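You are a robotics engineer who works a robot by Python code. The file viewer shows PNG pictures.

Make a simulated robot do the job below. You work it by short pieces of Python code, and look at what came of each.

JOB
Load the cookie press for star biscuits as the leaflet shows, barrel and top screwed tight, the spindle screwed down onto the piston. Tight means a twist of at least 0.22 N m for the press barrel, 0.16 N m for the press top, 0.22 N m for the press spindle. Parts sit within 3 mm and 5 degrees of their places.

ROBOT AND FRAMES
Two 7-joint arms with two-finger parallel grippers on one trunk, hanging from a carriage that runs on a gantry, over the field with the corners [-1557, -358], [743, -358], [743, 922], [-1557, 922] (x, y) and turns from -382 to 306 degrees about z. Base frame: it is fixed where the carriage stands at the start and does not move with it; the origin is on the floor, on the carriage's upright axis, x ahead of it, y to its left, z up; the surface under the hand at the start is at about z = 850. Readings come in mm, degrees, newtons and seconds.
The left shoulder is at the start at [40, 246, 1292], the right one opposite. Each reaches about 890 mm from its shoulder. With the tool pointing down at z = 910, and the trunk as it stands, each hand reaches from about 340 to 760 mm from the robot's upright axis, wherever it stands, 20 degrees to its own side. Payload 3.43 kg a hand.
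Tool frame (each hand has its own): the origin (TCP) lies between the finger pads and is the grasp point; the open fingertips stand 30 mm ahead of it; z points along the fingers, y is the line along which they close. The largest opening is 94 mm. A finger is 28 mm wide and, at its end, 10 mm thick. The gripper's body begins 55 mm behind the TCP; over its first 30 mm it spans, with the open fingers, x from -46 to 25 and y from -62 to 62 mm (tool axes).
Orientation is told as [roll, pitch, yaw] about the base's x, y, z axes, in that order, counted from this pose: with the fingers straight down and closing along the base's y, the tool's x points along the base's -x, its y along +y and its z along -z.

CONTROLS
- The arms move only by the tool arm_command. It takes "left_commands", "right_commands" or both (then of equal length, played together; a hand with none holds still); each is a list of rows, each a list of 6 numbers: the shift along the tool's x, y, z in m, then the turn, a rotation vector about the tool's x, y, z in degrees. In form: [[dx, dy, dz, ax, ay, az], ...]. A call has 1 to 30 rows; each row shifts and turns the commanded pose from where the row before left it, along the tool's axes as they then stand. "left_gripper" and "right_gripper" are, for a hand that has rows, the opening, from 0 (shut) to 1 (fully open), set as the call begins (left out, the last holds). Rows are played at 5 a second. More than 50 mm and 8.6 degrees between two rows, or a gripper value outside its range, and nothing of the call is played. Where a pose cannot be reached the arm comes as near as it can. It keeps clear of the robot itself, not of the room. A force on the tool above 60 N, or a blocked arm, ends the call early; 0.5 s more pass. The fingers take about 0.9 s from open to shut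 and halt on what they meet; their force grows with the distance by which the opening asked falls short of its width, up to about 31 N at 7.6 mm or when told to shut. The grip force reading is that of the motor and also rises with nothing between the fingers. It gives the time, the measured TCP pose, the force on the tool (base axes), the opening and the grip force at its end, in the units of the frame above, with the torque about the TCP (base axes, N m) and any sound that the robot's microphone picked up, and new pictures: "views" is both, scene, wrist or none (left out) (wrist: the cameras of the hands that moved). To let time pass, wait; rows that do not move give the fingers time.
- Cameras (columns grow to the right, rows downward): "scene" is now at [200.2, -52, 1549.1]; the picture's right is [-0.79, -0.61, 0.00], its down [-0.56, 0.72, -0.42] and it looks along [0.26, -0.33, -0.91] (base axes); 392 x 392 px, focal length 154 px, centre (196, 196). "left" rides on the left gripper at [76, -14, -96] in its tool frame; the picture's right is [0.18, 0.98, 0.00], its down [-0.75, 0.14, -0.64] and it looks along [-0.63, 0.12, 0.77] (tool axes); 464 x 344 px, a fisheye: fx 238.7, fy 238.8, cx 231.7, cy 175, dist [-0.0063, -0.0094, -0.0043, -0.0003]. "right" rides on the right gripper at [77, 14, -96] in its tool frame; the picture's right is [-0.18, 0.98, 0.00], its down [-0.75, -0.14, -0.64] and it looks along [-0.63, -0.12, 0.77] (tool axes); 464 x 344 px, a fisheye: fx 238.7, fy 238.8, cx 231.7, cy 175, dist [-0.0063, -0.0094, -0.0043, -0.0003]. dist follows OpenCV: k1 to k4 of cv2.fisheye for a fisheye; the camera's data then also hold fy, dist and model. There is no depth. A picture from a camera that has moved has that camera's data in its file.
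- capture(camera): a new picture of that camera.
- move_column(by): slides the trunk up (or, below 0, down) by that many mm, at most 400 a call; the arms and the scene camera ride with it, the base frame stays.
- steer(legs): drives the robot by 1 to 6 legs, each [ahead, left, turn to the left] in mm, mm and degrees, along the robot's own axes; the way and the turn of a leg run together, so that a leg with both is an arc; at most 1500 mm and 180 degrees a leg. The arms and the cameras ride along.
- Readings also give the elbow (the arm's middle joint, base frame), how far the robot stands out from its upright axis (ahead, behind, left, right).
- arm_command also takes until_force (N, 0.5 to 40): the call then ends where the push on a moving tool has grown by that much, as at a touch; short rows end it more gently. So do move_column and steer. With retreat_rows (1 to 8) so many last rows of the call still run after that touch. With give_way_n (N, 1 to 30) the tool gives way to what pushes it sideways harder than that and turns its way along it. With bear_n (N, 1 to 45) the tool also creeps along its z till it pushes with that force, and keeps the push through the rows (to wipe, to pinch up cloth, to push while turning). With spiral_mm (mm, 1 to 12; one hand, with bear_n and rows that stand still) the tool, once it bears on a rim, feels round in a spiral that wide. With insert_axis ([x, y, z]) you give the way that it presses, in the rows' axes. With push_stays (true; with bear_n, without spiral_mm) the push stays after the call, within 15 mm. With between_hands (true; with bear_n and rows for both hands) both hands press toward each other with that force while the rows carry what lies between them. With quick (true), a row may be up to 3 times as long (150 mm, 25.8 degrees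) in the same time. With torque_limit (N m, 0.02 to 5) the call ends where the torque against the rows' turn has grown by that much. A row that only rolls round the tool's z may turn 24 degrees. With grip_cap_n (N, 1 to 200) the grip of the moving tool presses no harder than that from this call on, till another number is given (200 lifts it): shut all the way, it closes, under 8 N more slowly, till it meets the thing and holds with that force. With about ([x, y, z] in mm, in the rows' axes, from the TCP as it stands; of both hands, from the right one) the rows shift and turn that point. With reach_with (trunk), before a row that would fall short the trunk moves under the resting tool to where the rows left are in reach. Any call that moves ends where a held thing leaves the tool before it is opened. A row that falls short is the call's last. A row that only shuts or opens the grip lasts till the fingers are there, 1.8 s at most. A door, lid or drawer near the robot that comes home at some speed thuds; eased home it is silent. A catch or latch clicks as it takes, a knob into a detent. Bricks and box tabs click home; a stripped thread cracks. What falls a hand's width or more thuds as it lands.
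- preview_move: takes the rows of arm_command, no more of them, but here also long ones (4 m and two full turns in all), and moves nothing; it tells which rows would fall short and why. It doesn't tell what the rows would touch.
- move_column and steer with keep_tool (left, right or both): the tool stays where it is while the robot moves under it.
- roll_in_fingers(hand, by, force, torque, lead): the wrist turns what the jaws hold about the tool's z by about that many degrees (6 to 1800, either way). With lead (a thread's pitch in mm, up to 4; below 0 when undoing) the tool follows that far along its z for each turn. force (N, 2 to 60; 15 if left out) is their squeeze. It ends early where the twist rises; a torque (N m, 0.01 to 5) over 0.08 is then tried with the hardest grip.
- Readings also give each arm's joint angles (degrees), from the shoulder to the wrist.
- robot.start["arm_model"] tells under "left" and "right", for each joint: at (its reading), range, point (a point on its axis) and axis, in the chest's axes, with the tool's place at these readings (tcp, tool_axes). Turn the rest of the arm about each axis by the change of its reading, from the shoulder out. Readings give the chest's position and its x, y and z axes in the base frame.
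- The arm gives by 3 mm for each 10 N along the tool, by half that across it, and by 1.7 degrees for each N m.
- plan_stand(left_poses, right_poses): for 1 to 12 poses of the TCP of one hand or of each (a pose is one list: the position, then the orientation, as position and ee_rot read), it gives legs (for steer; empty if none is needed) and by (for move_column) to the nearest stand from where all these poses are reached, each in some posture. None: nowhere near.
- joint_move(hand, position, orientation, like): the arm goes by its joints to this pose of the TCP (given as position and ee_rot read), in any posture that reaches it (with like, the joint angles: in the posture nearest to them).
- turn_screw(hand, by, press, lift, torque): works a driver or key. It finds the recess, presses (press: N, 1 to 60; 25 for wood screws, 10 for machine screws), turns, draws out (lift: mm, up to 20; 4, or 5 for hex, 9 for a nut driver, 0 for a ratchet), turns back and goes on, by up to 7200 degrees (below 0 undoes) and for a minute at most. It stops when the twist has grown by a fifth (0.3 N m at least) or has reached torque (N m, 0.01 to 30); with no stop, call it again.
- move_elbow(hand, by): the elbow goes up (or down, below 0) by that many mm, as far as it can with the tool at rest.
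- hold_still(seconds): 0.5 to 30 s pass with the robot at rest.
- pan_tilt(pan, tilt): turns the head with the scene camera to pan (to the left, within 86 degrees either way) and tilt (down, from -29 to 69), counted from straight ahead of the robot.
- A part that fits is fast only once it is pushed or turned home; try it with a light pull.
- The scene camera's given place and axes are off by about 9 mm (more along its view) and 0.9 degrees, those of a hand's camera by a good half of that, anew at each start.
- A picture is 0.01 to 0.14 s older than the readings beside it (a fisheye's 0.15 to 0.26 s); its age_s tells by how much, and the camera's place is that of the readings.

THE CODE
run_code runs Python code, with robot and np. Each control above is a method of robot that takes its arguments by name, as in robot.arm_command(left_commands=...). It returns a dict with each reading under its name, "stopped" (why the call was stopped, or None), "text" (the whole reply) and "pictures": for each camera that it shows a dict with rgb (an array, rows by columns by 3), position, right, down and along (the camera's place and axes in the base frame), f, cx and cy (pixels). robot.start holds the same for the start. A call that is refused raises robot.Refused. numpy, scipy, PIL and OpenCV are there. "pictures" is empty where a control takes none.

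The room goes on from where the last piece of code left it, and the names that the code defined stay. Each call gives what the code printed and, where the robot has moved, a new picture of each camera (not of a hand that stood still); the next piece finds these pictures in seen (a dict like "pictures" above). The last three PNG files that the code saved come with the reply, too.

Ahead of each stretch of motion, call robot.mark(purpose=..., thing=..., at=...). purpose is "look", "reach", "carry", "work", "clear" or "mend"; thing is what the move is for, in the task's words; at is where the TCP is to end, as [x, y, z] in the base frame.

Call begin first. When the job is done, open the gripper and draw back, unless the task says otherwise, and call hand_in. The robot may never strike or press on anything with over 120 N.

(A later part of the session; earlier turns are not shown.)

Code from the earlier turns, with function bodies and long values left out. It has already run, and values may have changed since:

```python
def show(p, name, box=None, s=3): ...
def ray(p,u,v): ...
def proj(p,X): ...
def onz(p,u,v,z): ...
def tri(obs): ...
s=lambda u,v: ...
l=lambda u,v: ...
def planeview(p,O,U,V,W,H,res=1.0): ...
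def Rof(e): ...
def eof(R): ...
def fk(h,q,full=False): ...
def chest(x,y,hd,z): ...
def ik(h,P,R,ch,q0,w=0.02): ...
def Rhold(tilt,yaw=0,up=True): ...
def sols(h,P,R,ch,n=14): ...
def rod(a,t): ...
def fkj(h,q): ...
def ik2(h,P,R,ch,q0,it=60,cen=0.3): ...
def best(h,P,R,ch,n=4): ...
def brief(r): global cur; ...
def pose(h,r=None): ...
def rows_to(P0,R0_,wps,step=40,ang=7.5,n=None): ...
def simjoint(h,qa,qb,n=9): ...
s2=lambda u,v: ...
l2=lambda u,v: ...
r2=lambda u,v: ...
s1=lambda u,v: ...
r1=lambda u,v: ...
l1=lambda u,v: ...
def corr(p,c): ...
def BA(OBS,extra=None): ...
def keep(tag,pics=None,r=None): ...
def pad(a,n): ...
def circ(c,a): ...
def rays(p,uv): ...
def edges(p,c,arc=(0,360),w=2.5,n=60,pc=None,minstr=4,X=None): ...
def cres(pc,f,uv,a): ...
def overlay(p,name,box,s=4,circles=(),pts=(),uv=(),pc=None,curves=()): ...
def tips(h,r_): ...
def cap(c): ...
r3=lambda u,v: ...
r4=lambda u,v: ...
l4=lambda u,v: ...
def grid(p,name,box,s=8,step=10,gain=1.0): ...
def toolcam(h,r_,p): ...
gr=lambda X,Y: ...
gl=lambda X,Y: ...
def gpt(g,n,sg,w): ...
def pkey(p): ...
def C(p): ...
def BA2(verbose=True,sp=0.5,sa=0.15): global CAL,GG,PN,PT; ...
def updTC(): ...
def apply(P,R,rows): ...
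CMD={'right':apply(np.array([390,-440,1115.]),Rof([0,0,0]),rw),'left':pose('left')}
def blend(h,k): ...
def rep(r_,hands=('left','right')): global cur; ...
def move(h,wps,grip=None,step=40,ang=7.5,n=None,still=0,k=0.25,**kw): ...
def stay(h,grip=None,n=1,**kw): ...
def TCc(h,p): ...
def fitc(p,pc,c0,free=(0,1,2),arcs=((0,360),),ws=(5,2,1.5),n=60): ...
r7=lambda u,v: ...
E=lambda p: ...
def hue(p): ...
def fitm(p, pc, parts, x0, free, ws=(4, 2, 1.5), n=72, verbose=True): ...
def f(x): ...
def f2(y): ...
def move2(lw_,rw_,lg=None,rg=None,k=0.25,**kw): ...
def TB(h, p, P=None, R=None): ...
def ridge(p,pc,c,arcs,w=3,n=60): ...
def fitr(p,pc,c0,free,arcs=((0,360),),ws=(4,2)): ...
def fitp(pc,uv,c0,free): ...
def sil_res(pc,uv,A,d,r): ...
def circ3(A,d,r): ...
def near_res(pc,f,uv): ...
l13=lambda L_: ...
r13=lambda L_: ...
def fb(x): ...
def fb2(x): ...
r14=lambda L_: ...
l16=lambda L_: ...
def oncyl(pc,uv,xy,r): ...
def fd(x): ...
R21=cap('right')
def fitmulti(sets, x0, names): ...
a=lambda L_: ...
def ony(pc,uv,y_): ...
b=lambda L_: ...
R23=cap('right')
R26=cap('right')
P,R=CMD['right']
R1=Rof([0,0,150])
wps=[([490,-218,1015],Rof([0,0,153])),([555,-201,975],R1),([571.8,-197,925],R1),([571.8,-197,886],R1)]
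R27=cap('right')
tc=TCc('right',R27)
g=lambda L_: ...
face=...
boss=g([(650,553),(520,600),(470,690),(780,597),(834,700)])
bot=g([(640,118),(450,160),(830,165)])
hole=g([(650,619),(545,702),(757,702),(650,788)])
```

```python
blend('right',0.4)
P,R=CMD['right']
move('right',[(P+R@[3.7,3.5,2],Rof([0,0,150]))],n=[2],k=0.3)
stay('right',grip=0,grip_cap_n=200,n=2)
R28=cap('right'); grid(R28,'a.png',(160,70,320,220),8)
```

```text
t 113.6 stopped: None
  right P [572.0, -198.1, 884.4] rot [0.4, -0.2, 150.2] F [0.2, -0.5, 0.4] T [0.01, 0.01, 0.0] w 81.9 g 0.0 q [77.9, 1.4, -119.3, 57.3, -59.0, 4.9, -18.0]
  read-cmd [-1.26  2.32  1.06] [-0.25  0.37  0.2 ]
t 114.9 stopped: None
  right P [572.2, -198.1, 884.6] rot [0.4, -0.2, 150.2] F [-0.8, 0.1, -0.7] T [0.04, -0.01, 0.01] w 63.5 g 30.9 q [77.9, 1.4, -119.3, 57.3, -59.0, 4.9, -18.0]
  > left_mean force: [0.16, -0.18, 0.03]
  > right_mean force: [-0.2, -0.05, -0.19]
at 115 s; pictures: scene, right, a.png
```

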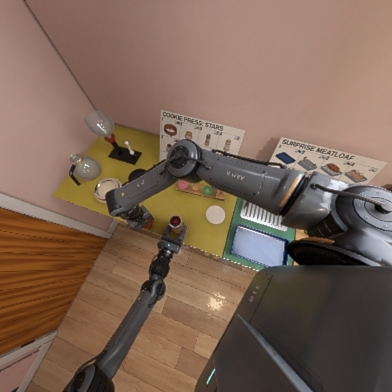

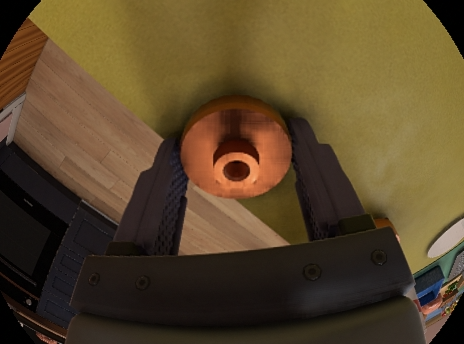

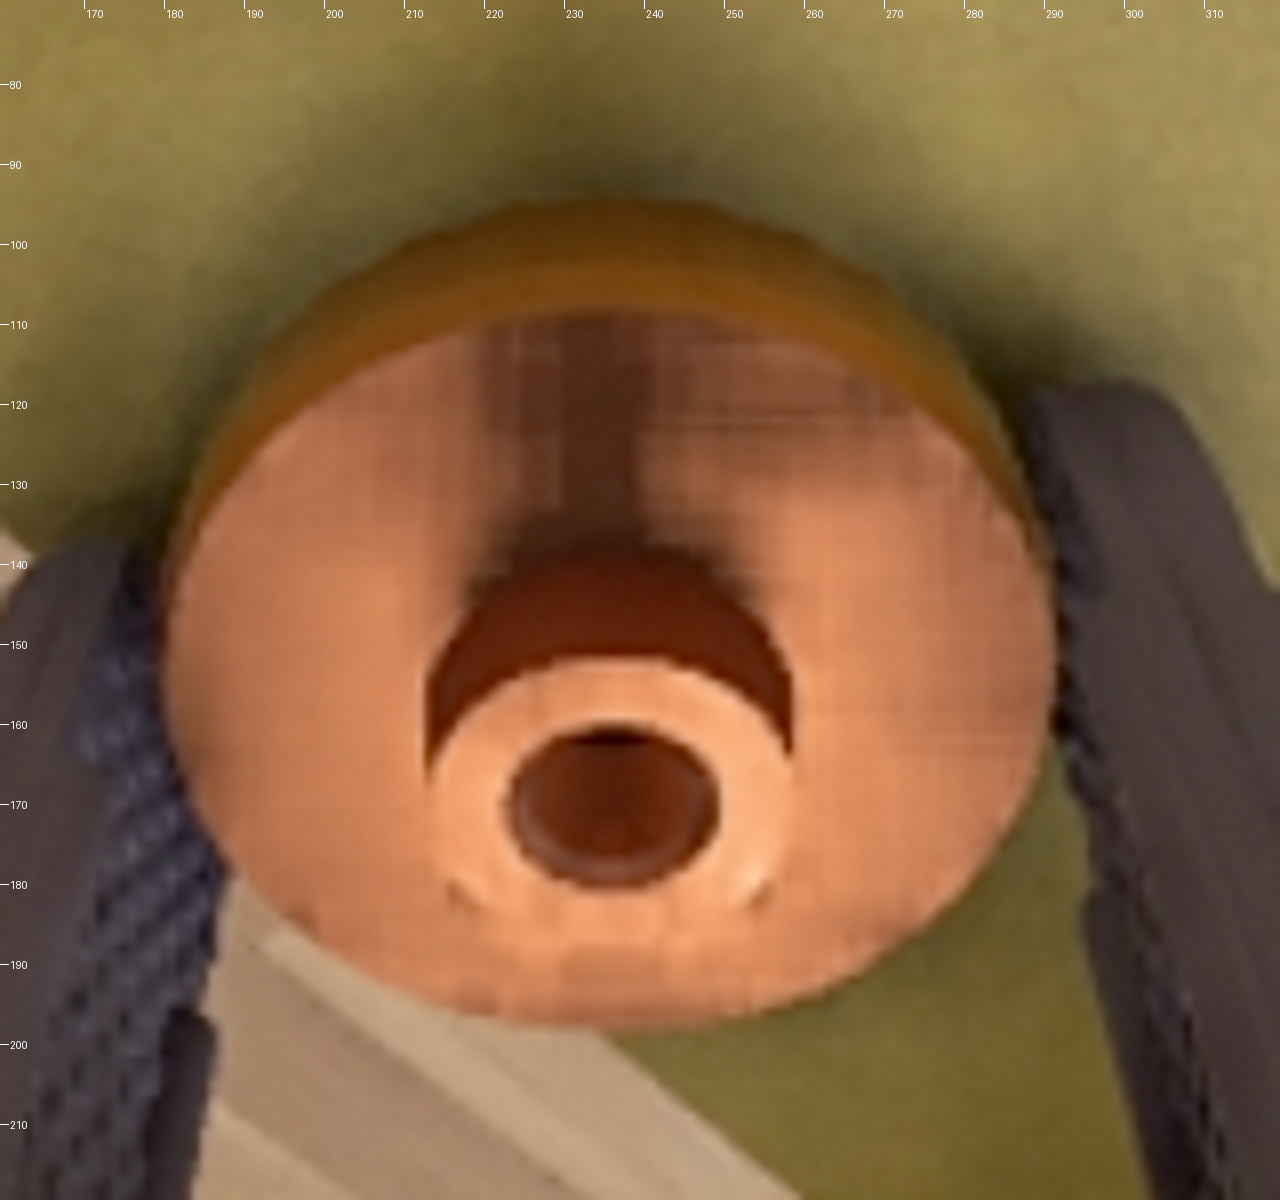

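```python
face=g([(620,308),(420,342),(260,450),(166,650),(215,840),(380,985),(620,1028),(830,985),(990,850),(1056,650),(980,450),(820,340)]); boss=g([(612,656),(490,695),(432,790),(740,697),(795,790)]); bot=g([(620,199),(420,236),(810,240)]); hole=g([(612,722),(508,805),(720,805),(613,889)])
xT=fitmulti([(tc,face,lambda x:[x[0],x[1],x[2],30.3]),(tc,boss,lambda x:[x[0],x[1],x[3],11.85]),(tc,hole,lambda x:[x[0],x[1],x[3],x[4]]),(tc,bot,lambda x:[x[0],x[1],x[5],31.9])],[0,0,19,10,7,33],'x y zf zb rh zbot'.split())
robot.mark(purpose='carry',thing='press top',at=[407,-233.3,1003])
P,R=CMD['right']; R1=Rof([0,0,200]); Pt=np.array([407.2,-233.3,1011])-R1@[xT[0],xT[1],0]
wps=[(P+[0,0,30],R),([550,-205,990],Rof([0,0,160])),([490,-218,1028],Rof([0,0,177])),([425,-230,1028],Rof([0,0,193])),(Pt,R1)]
move('right',wps,n=[1,2,3,3,2])
R29=cap('right'); grid(R29,'a.png',(160,50,320,210),8)
```

```text
{'x': 1.0, 'y': 0.5, 'zf': 15.2, 'zb': 5.2, 'rh': 6.8, 'zbot': 28.8} 1.0
t 117.5 stopped: None
  right P [404.8, -235.2, 1012.4] rot [0.2, 0.1, -160.4] F [-0.2, 0.1, -1.1] T [-0.02, 0.01, 0.03] w 63.4 g 30.5 q [99.1, 27.5, -120.5, 117.3, -63.0, -4.6, -41.4]
  read-cmd [-1.26 -2.03  1.4 ] [-0.15 -0.16 -0.4 ]
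at 118 s; pictures: scene, right, a.png
```

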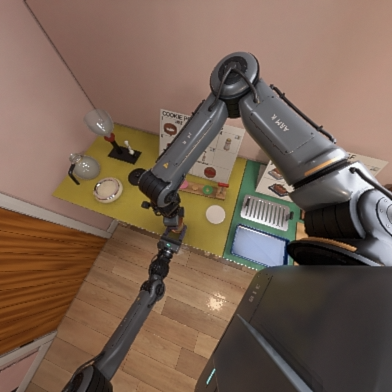

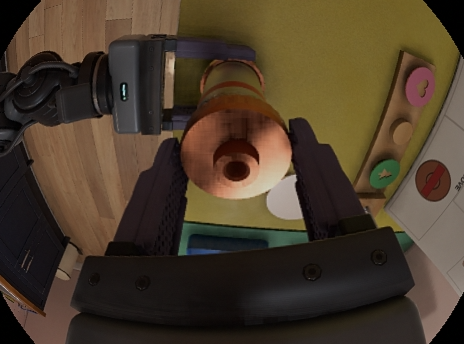

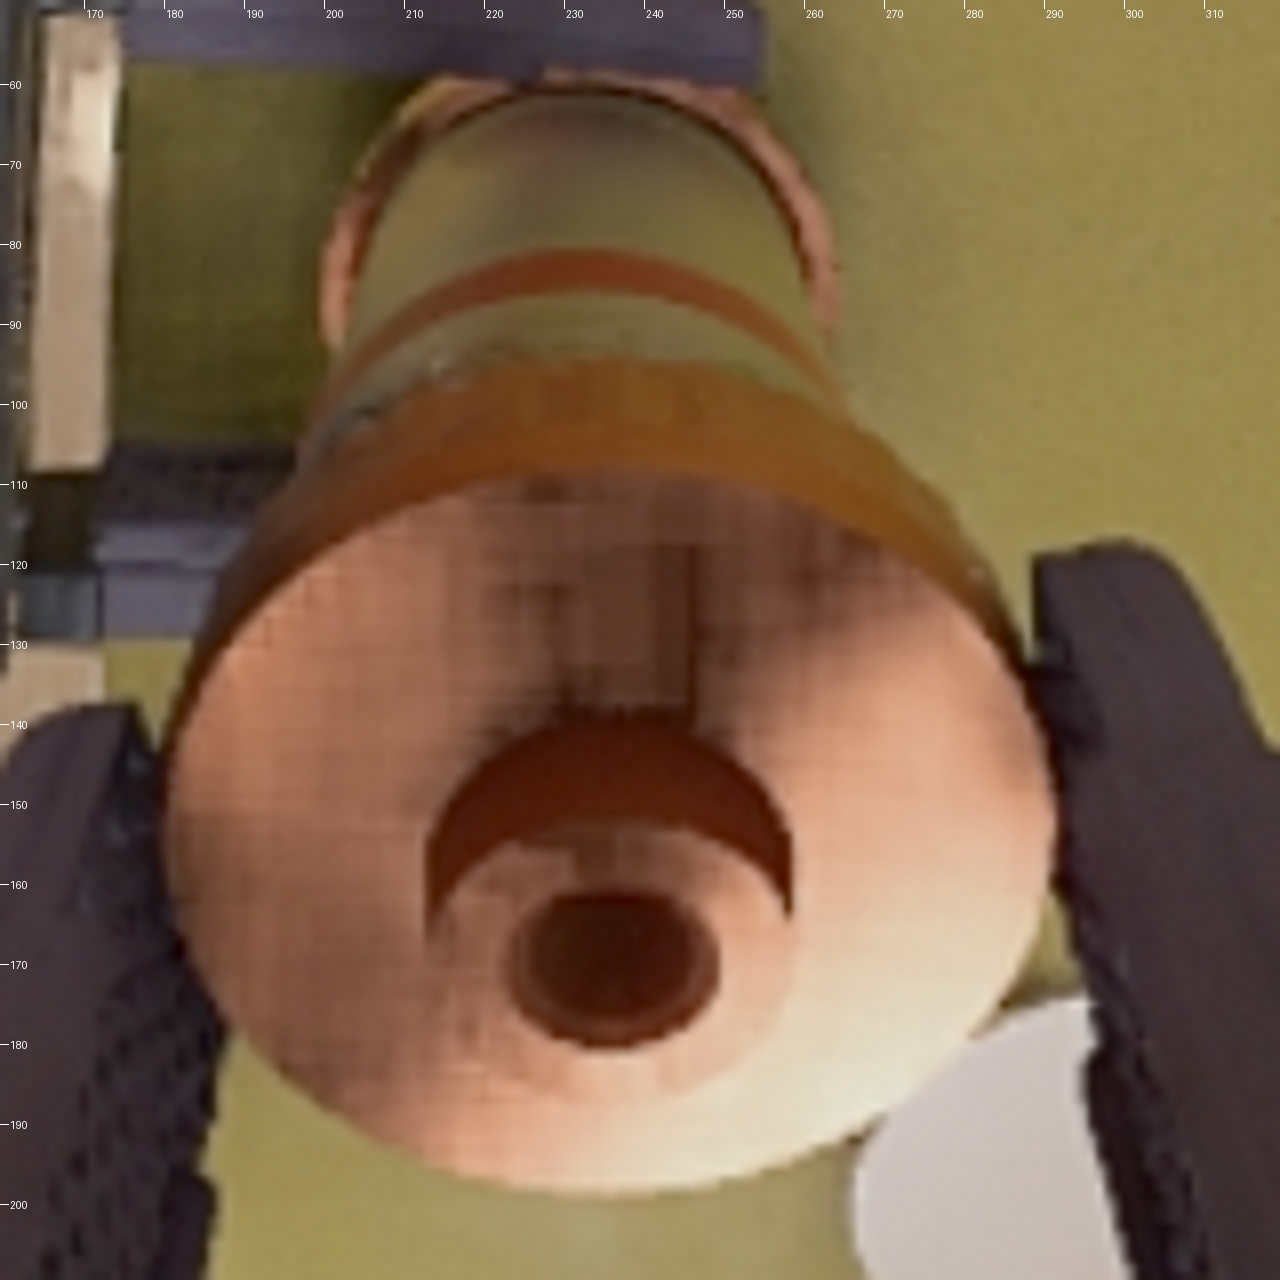

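```python
# band geometry relative to the rim, from pictures where both are seen
sets=[]; 
for p,c0,arcs in((R21,[-1.64,0.24,32.9,25.92],None),(R23,[1.13,1.56,51.1,25.92],((-85,95),)),(R26,[-1.5,-.5,45,25.92],((-85,95),))):
    c=np.array(c0) if arcs is None else fitr(p,tc,c0,(0,1,2),arcs=arcs,ws=(2.5,1.5))[0]
    out=[]
    for dz in(22,32.5):
        b,u=fitm(p,tc,[(hue(p),0,0,(-50,50))],[c[0],c[1],c[2]+dz,27.6],(2,),ws=(2.5,1.5),verbose=False); out.append(b[2]-c[2])
    print(c,out); sets.append(out)
bz=np.mean(sets,0)
for zr in (40,41.3,42.5):
    bb,u=fitm(R29,tc,[(hue(R29),bz[0],0,(-55,55)),(hue(R29),bz[1],0,(-55,55))],[0.5,-2.5,zr,27.6],(0,1),ws=(2,1.5))
# the top, before and after the grip
g=lambda L_:np.array(L_)/8-.5+[160,70]
f27=g([(650,216),(450,260),(400,893),(650,945),(850,905),(850,258)]); b27=g([(650,553),(520,600),(470,690),(780,597),(834,700)]); h27=g([(650,619),(545,702),(757,702),(650,788)])
f28=g([(620,308),(420,342),(380,985),(620,1028),(830,985),(820,340)]); b28=g([(612,656),(490,695),(428,790),(740,697),(795,790)]); h28=g([(612,722),(508,805),(720,805),(613,889)])
for z2 in (18,19,20):
    xx=fitmulti([(tc,f27,lambda x:[x[0],x[1],z2+2,x[4]]),(tc,b27,lambda x:[x[0],x[1],z2+2-x[5],x[6]]),(tc,h27,lambda x:[x[0],x[1],z2+2-x[5],x[7]]),
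      (tc,f28,lambda x:[x[2],x[3],z2,x[4]]),(tc,b28,lambda x:[x[2],x[3],z2-x[5],x[6]]),(tc,h28,lambda x:[x[2],x[3],z2-x[5],x[7]])],[4,3.5,0,0,30.3,10,12,7],'x1 y1 x2 y2 r hb rb rh'.split())
overlay(R29,'a.png',(160,50,320,210),8,[bb+[0,0,bz[0],0],bb+[0,0,bz[1],0],[xx[2],xx[3],20,xx[4]],[xx[2],xx[3],34,32.3]],uv=u,pc=tc)
```

```text
[-1.64  0.24 32.9  25.92] [np.float64(21.594131982958174), np.float64(32.651637809571604)]
  ridge [ 1.14  1.56 51.03 25.92] 26 0.08
[ 1.14  1.56 51.03 25.92] [np.float64(20.512410615458805), np.float64(31.484325431184814)]
  ridge [-0.09 -0.32 42.94 25.92] 29 0.1
[-0.09 -0.32 42.94 25.92] [np.float64(20.219832695133583), np.float64(30.65283585623729)]
  fit [-0.29 -1.86 40.   27.6 ] n 43 med 0.21
  fit [-0.67 -1.98 41.3  27.6 ] n 44 med 0.21
  fit [-0.76 -2.62 42.5  27.6 ] n 33 med 0.23
{'x1': 4.5, 'y1': 3.6, 'x2': -1.0, 'y2': 0.1, 'r': 30.5, 'hb': 9.7, 'rb': 11.8, 'rh': 6.9} 1.7
{'x1': 3.8, 'y1': 3.5, 'x2': -1.7, 'y2': 0.0, 'r': 30.8, 'hb': 9.8, 'rb': 12.0, 'rh': 7.0} 1.7
{'x1': 3.2, 'y1': 3.4, 'x2': -2.4, 'y2': -0.1, 'r': 31.1, 'hb': 9.9, 'rb': 12.1, 'rh': 7.0} 1.7
at 118 s; pictures: a.png
```

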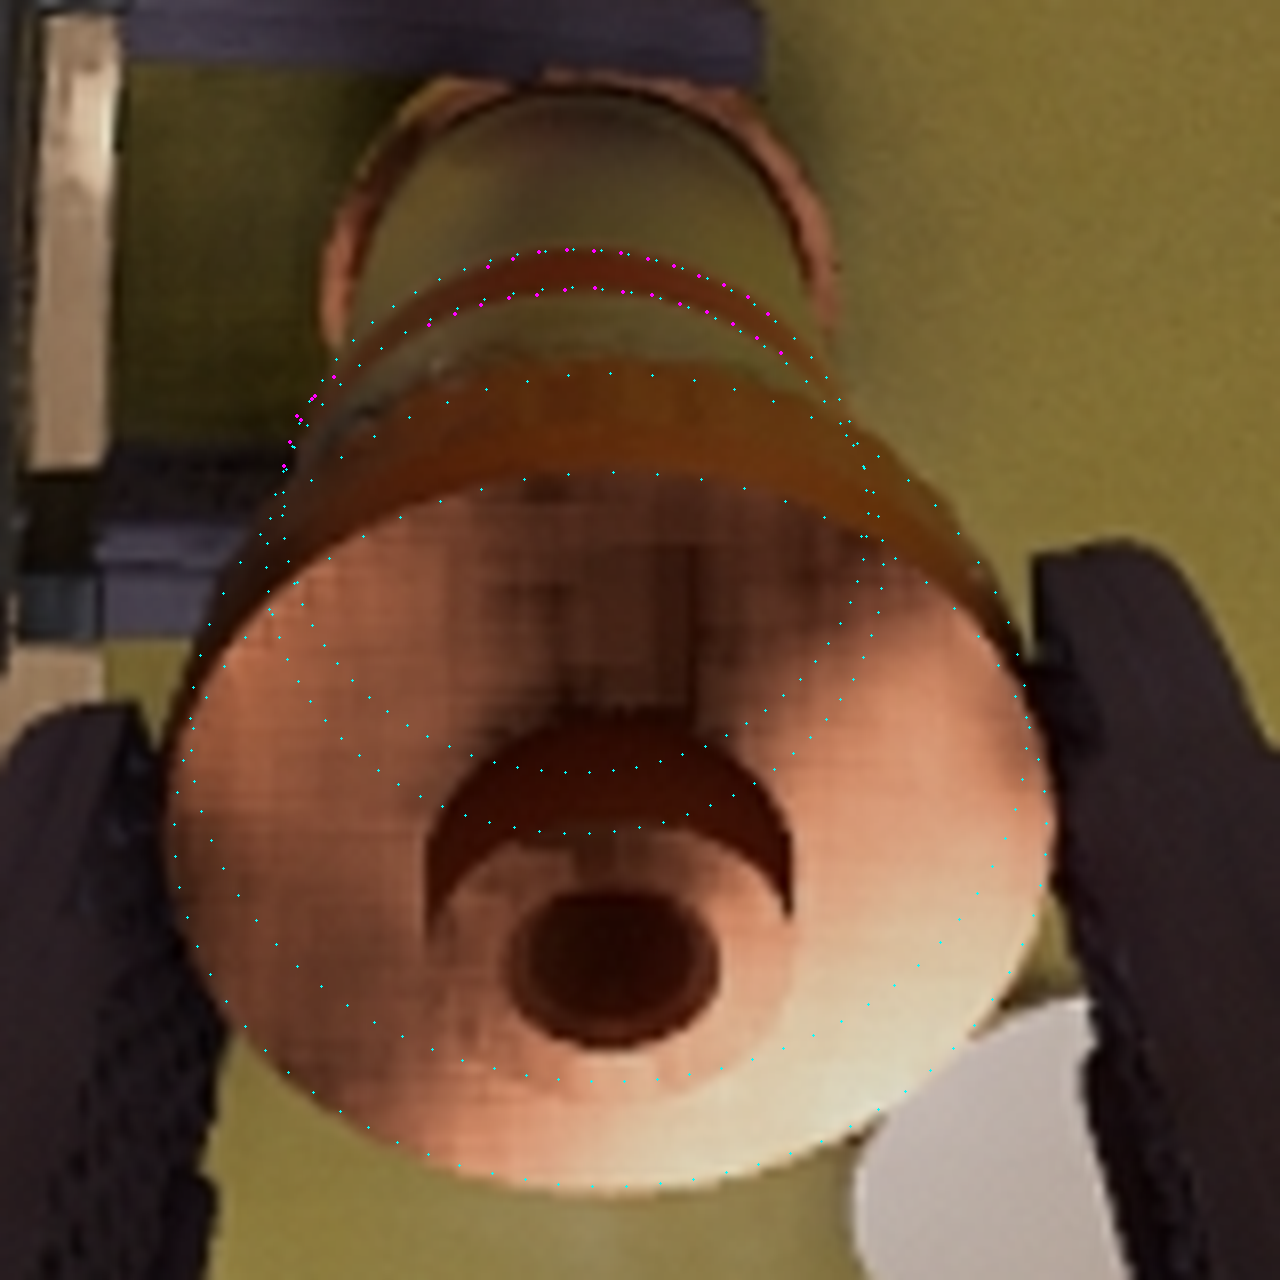

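```python
P,R=CMD['right']; P1=P+R@[1.4,-2.1,2]; print(P1,P1+R@[-2.1,0,0])
r_=move('right',[(P1,R),(P1+[0,0,-16],R)],n=[2,8],until_force=4)
R30=cap('right'); L30=cap('left'); keep('toptouch',{'left':L30,'right':R30}); grid(R30,'a.png',(160,50,320,210),8); grid(L30,'b.png',(140,0,400,120),4)
for zr in (30,32,34):
    bb,u=fitm(R30,tc,[(hue(R30),bz[0],0,(-55,55)),(hue(R30),bz[1],0,(-55,55))],[-2,0,zr,27.6],(0,1),ws=(3,2,1.5))
```

```text
[ 406.35 -231.23 1009.35] [ 404.37 -231.94 1009.35]
t 119.8 stopped: stopped in row 9 (right hand): the force on the tool changed by as much as was asked; the commanded pose now lies on the row's line, as far along as the tool got
  right P [408.1, -232.2, 1001.0] rot [0.2, 0.1, -160.4] F [-0.7, 0.0, 0.1] T [-0.04, 0.04, -0.06] w 63.4 g 30.5 q [97.6, 26.6, -120.9, 115.8, -62.3, -5.6, -41.9]
  > stopped in row 9 (right hand): the force on the tool changed by as much as was asked; the commanded pose now lies on the row's line, as far along as the tool got
  read-cmd [ 1.75 -0.97  7.65] [-0.12 -0.12 -0.3 ]
  fit [-1.11 -0.07 30.   27.6 ] n 40 med 0.12
  fit [-1.76 -0.23 32.   27.6 ] n 41 med 0.12
  fit [-2.42 -0.31 34.   27.6 ] n 40 med 0.14
at 120 s; pictures: scene, right, a.png, b.png
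```

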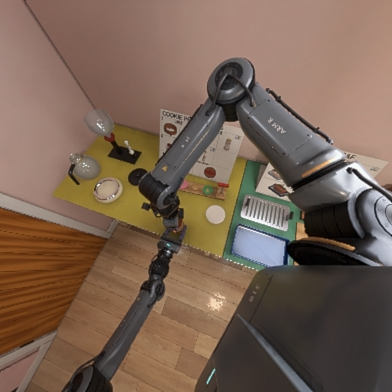

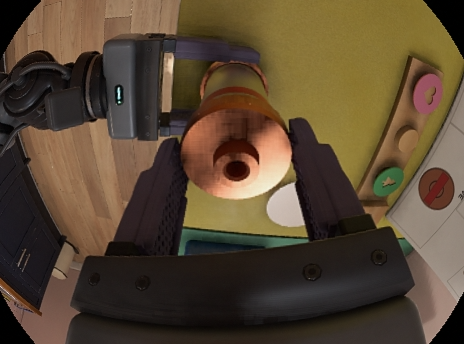

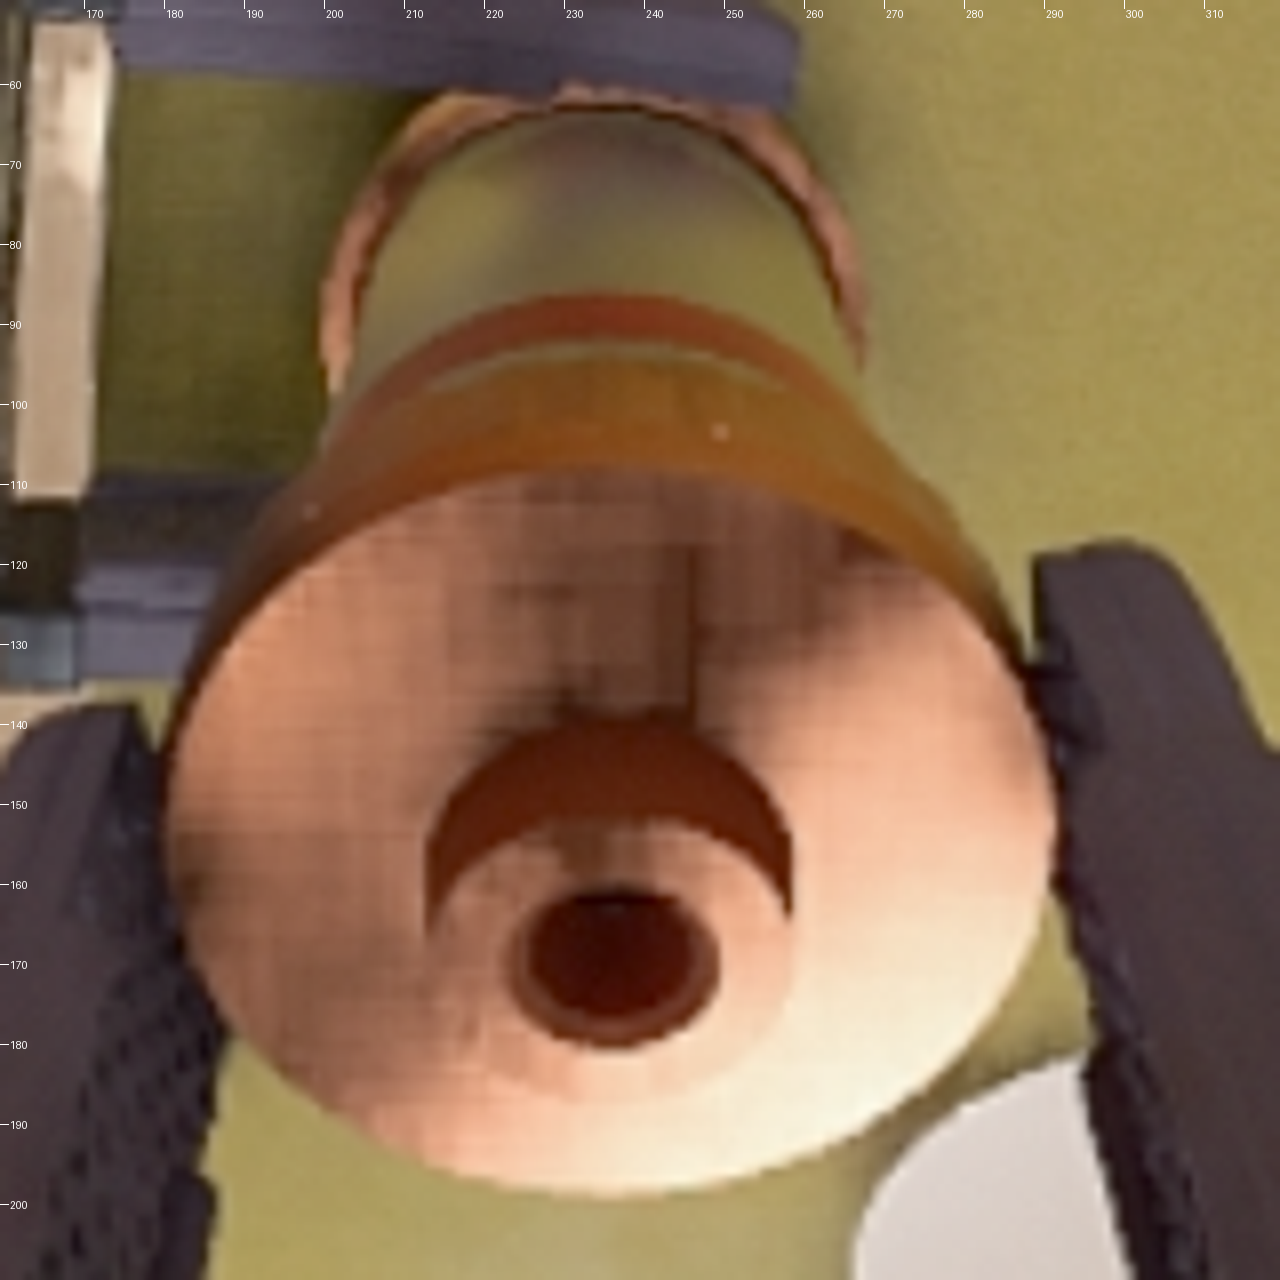

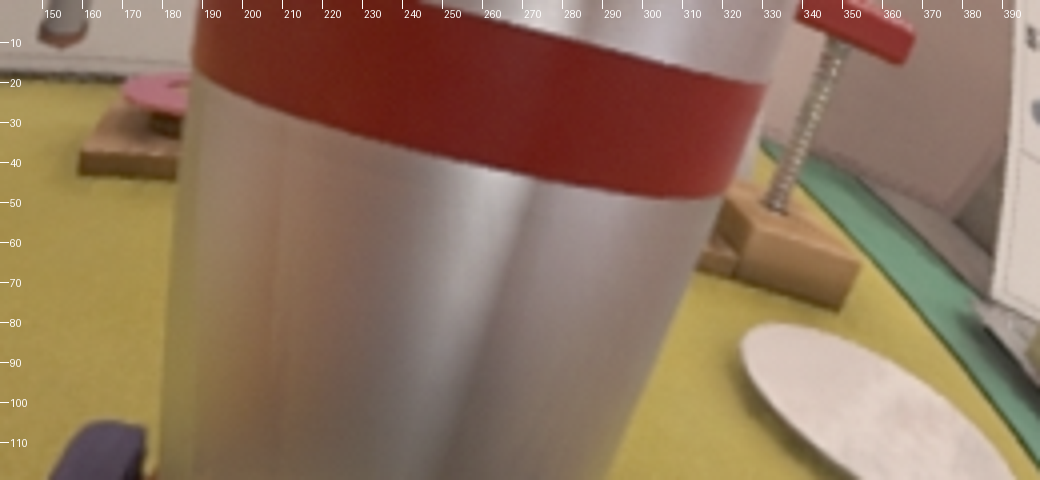

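```python
robot.mark(purpose='work',thing='press top',at=[407,-233,993])
try:
    r_=robot.arm_command(right_commands=[[0,0,0,0,0,0]]*2+[[0,0,0,0,0,15]]*13,bear_n=6,torque_limit=0.15,about=[-1.5,0,0])
except robot.Refused as e:
    print('refused',e)
    r_=robot.arm_command(right_commands=[[0,0,0,0,0,0]]*2+[[0,0,0,0,0,8.5]]*23,bear_n=6,torque_limit=0.15,about=[-1.5,0,0])
rep(r_); blend('right',1)
R31=cap('right'); grid(R31,'a.png',(160,50,320,210),8)
for zr in (26,28,30):
    bb,u=fitm(R31,tc,[(hue(R31),bz[1],0,(-45,45))],[-1.5,0,zr,27.6],(0,1),ws=(3,2,1.5))
```

```text
t 123.2 stopped: None
  left P [406.0, -216.6, 870.9] rot [0.2, 80.2, 89.8] F [-2.0, 2.4, 0.3] T [-0.18, -0.14, -0.12] w 63.0 g 31.3 q [38.5, 21.0, -106.8, 77.4, 25.0, 13.7, -133.1]
  right P [405.3, -232.6, 999.3] rot [-0.2, -0.3, 5.1] F [2.4, -2.7, 4.0] T [0.15, -0.12, 0.0] w 63.4 g 30.8 q [79.6, 32.3, -98.7, 113.8, -80.5, -14.1, 147.8]
  fit [-0.46  0.13 26.   27.6 ] n 18 med 0.1
  fit [-1.12 -0.06 28.   27.6 ] n 18 med 0.12
  fit [-1.73 -0.24 30.   27.6 ] n 18 med 0.12
at 123 s; pictures: scene, right, a.png
```

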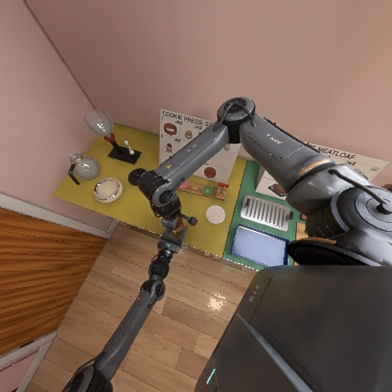

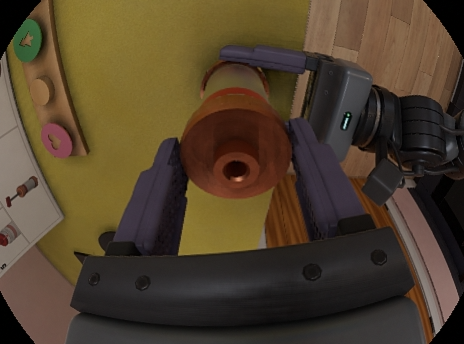

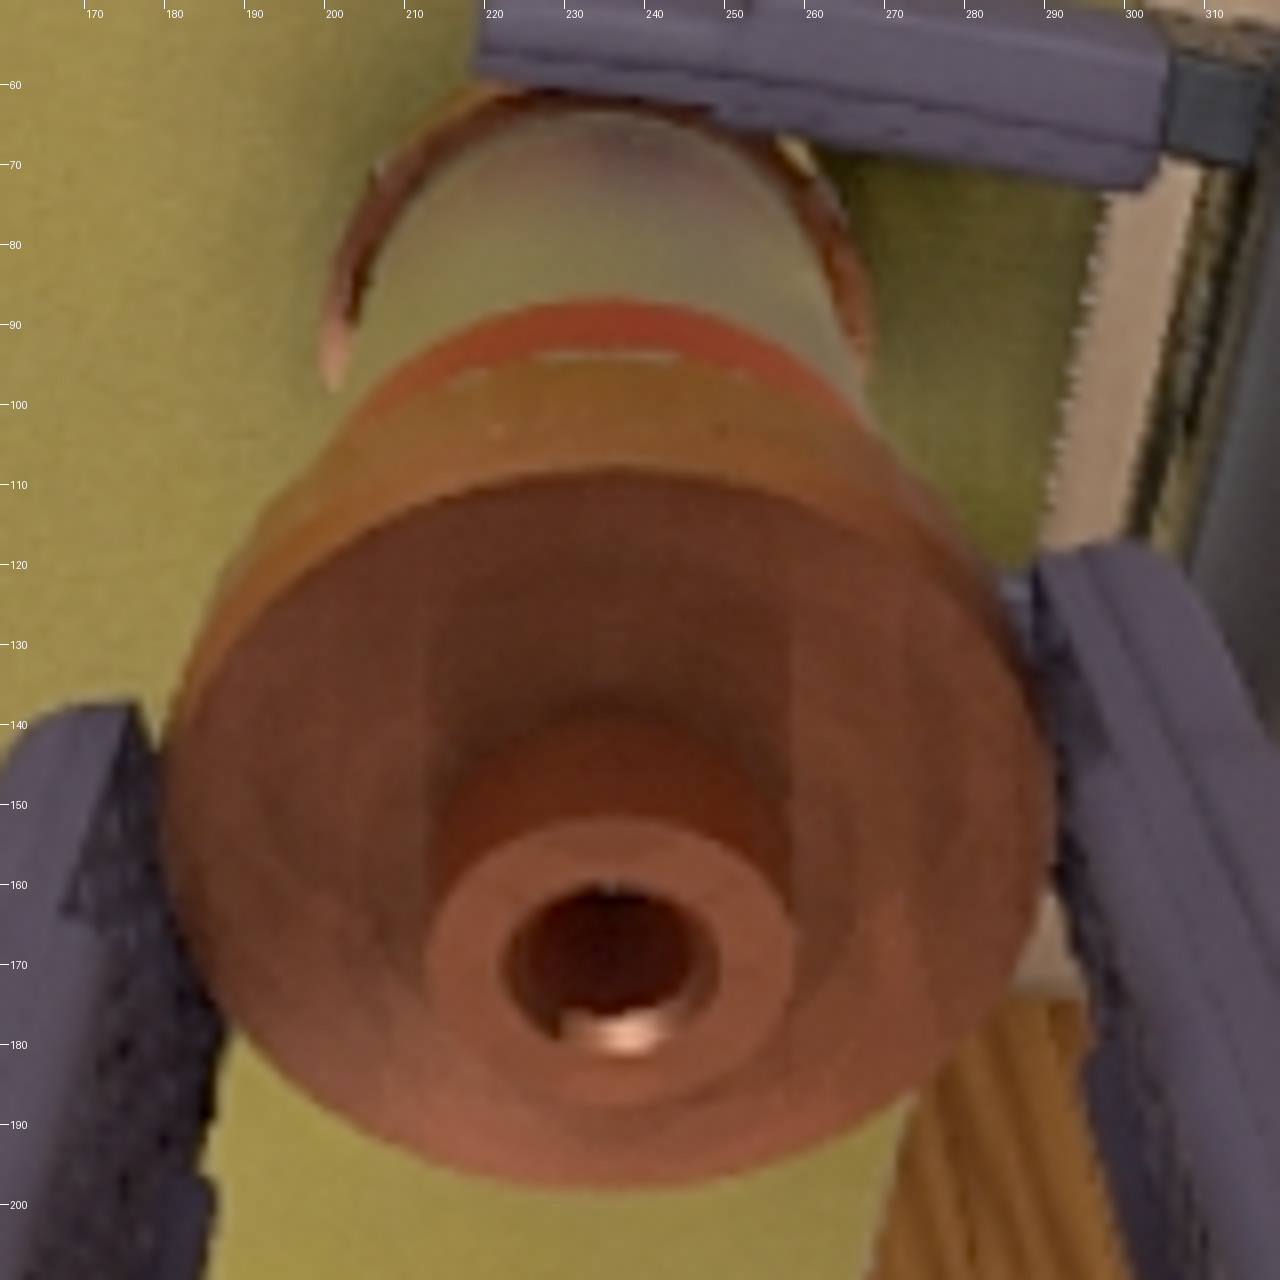

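```python
P,R=CMD['right']
rows=[[0.]*6]*2+rows_to(P,R,[(P+[2.0,-0.6,0.5],Rof([0,0,5]))])
rep(robot.arm_command(right_commands=rows,right_gripper=0.78),('right',))
p=cap('right'); 
for zr in (28,29.5): fitm(p,tc,[(hue(p),bz[1],0,(-45,45))],[0,0,zr,27.6],(0,1),ws=(3,2,1.5))
grid(p,'a.png',(160,50,320,210),8); R32=p
```

```text
t 125.3 stopped: None
  right P [405.4, -233.5, 997.5] rot [0.1, 0.5, 5.1] F [-0.6, 0.2, 0.6] T [-0.01, 0.01, -0.02] w 73.2 g 0.0 q [80.2, 32.2, -100.0, 113.0, -79.2, -13.1, 147.0]
  fit [-2.04  0.32 28.   27.6 ] n 18 med 0.01
  fit [-2.51  0.19 29.5  27.6 ] n 18 med 0.09
at 125 s; pictures: scene, right, a.png
```

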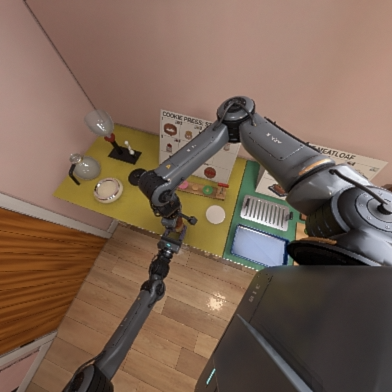

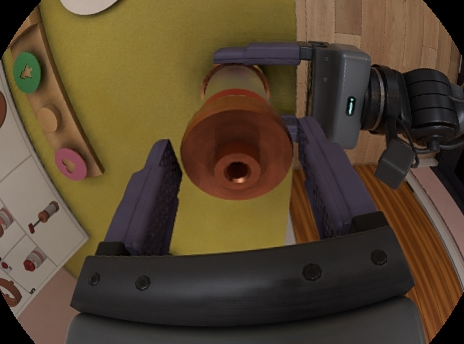

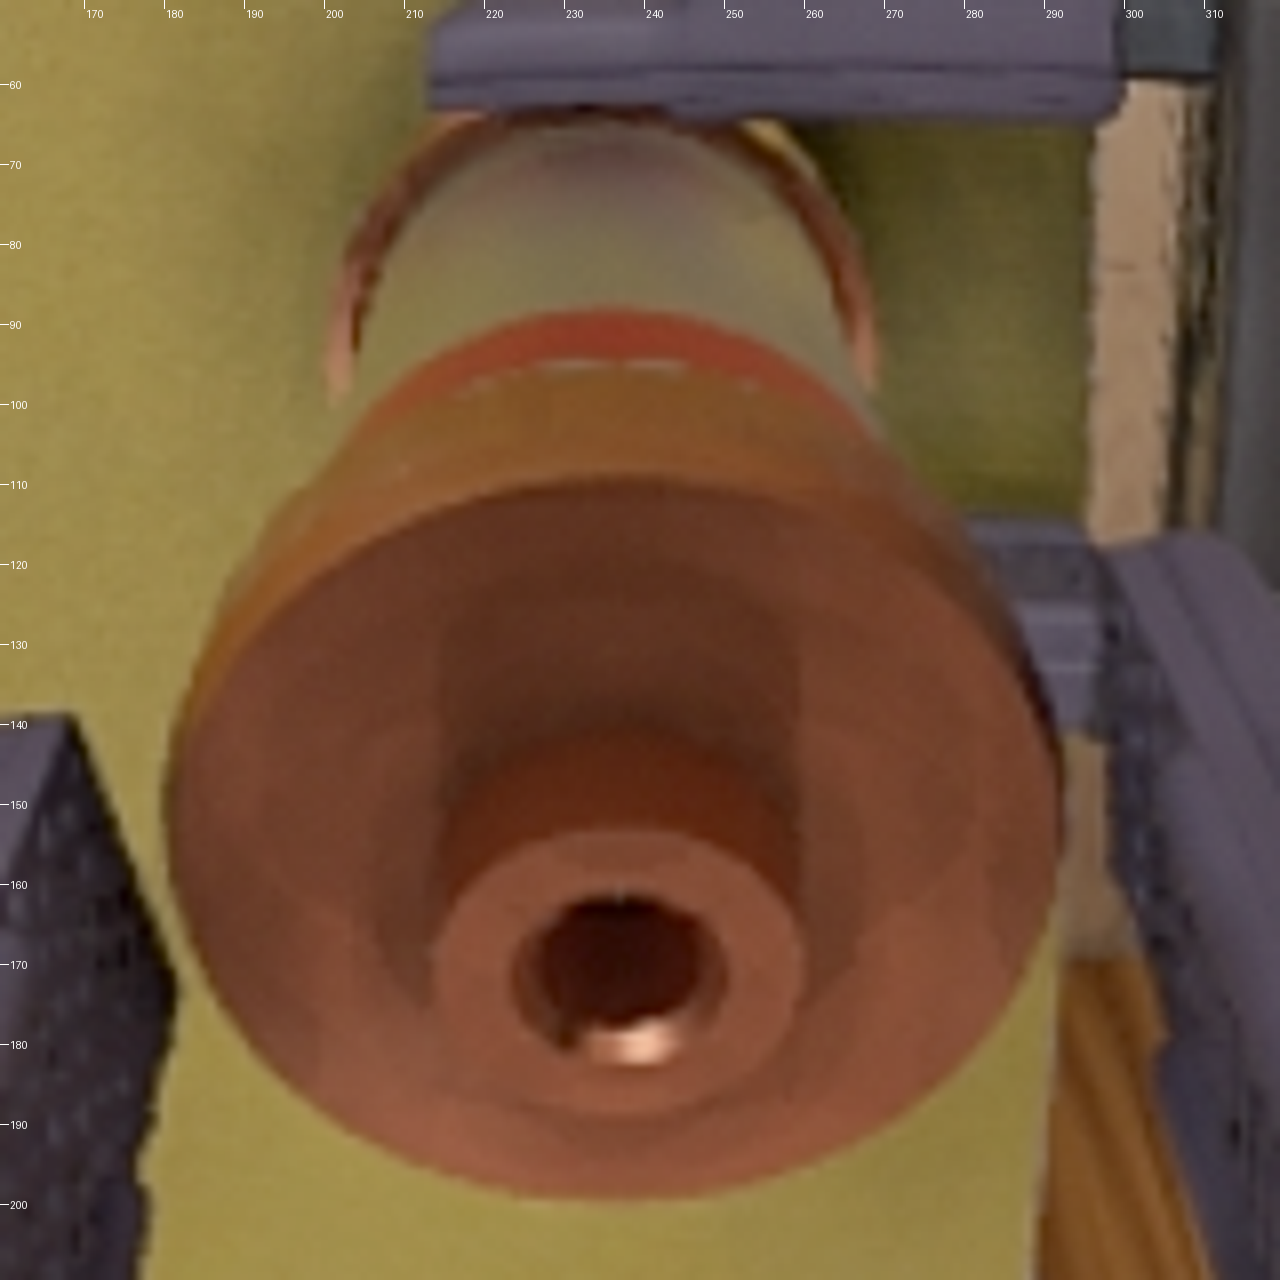

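```python
rep(robot.hold_still(seconds=0.5),('right',))
p=cap('right'); R33=p
for zr in (27,28.5): fitm(p,tc,[(hue(p),bz[1],0,(-45,45))],[0,0,zr,27.6],(0,1),ws=(3,2,1.5))
print(np.abs(p['rgb'].astype(float)-R32['rgb']).mean())
grid(p,'a.png',(160,50,320,210),8)
```

```text
t 125.8 stopped: None
  right P [405.3, -233.9, 997.0] rot [0.1, 0.4, 5.1] F [1.5, -0.5, 0.3] T [0.0, -0.03, 0.03] w 73.2 g 0.2 q [80.1, 32.3, -100.0, 113.0, -79.2, -13.1, 146.9]
  > left_mean force: [0.07, 0.22, -0.14]
  > right_mean force: [0.42, -0.12, 0.38]
  fit [-1.91  1.   27.   27.6 ] n 18 med 0.02
  fit [-2.39  0.86 28.5  27.6 ] n 18 med 0.03
2.4879690423683507
at 126 s; pictures: scene, a.png
```

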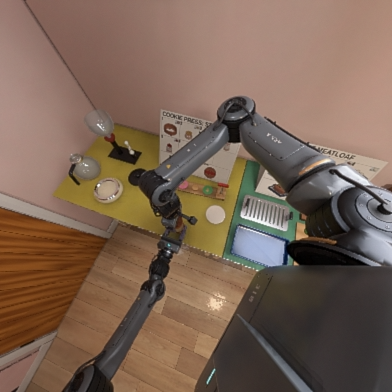

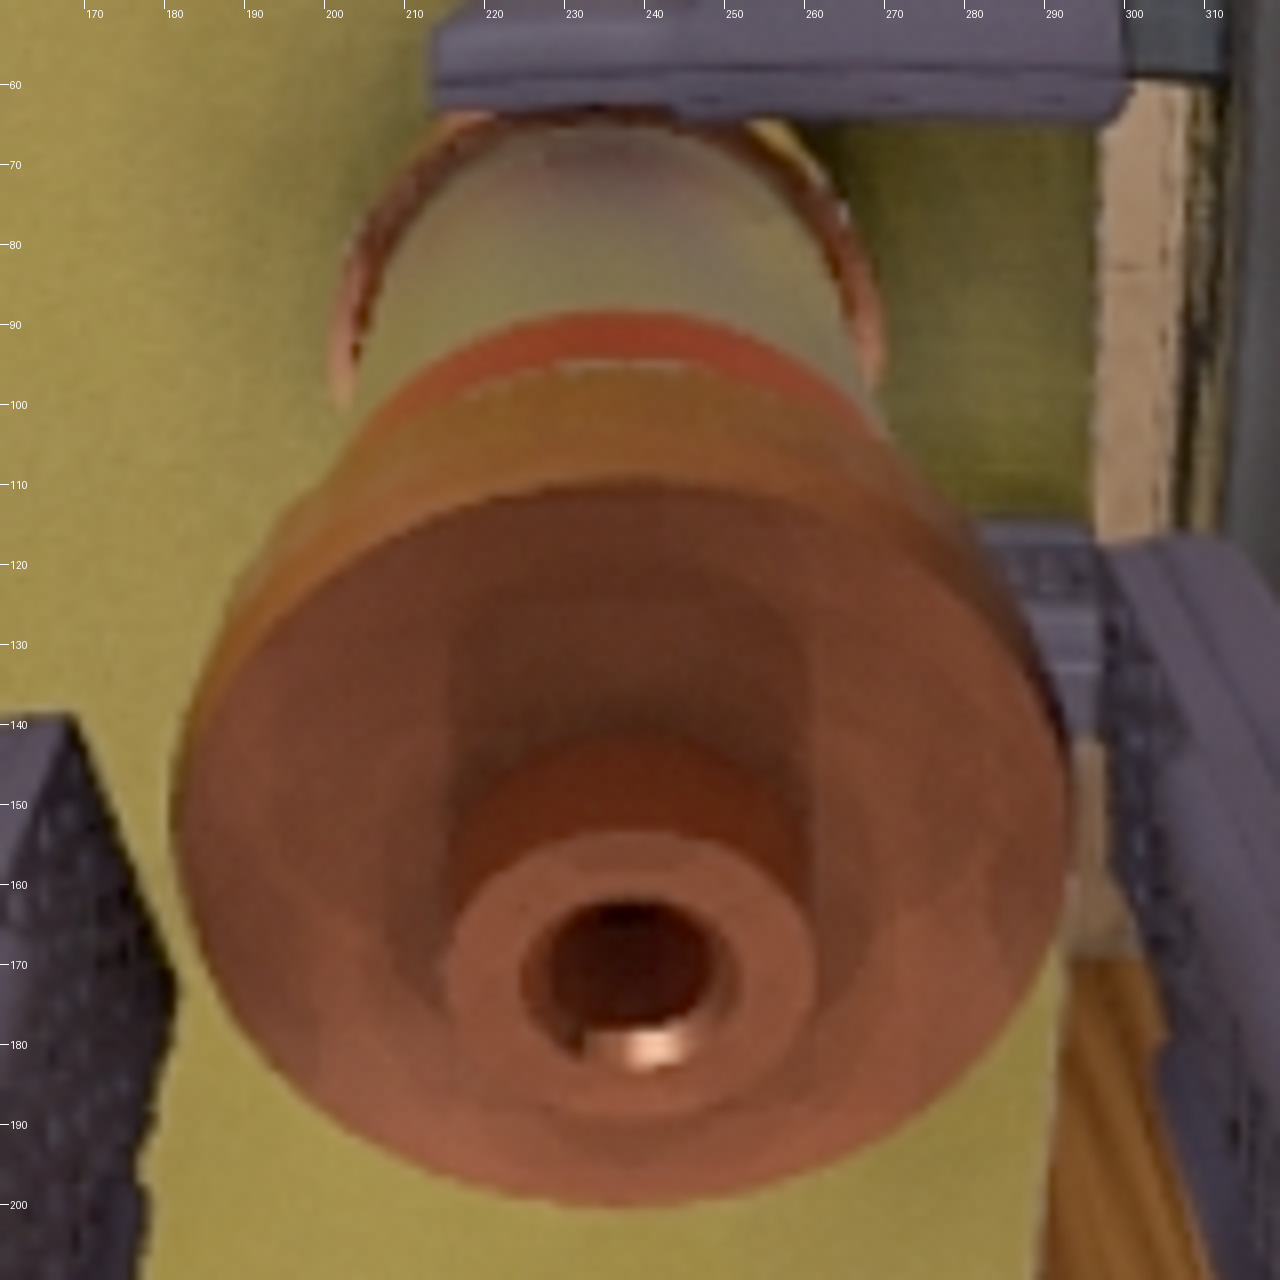

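```python
blend('right',1); P,R=CMD['right']
move('right',[(P+R@[-2.1,0.9,-0.5],Rof([0,0,5]))],still=2,k=0.3)
p=cap('right'); bb,u=fitm(p,tc,[(hue(p),bz[1],0,(-45,45))],[0,0,28,27.6],(0,1),ws=(3,2,1.5))
if np.hypot(*bb[:2])<1.1:
    rep(robot.roll_in_fingers(hand='right',by=1080,force=20,torque=0.27,lead=4))
    blend('right',1)
R34=cap('right'); L34=cap('left'); grid(R34,'a.png',(160,50,320,210),8); grid(L34,'b.png',(140,0,400,220),4)
```

```text
t 126.7 stopped: None
  right P [407.8, -231.3, 996.8] rot [-0.1, 0.0, 4.7] F [-0.2, -0.4, -0.2] T [0.04, 0.0, 0.0] w 73.2 g 0.2 q [82.8, 31.6, -102.6, 113.7, -77.4, -12.2, 148.5]
  > left_mean force: [0.05, -0.29, 0.57]
  > right_mean force: [-0.13, -0.07, 0.31]
  read-cmd [ 0.48  1.52 -0.69] [-0.1  -0.01 -0.3 ]
  fit [-0.26 -1.04 28.   27.6 ] n 18 med 0.12
t 171.2 stopped: the twist at the wrist rose to the torque asked for
  left P [406.2, -216.6, 870.8] rot [1.2, 80.0, 91.0] F [0.4, -0.2, 0.0] T [0.0, -0.05, 0.01] w 63.0 g 31.0 q [38.7, 21.2, -106.8, 77.9, 24.8, 13.1, -133.0]
  right P [407.8, -233.3, 991.2] rot [0.1, -0.2, 77.4] F [0.3, -0.3, -0.3] T [0.0, 0.04, 0.02] w 79.6 g 0.0 q [75.9, 32.7, -95.0, 112.4, -82.6, -15.7, 73.6]
  > left_mean force: [-0.23, 0.17, 0.37]
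  > right_mean force: [0.17, 0.24, -0.12]
  > fingers rolled: 492.0
  > strokes: 5
  > stopped: the twist at the wrist rose to the torque asked for
at 171 s; pictures: scene, right, a.png, b.png
```

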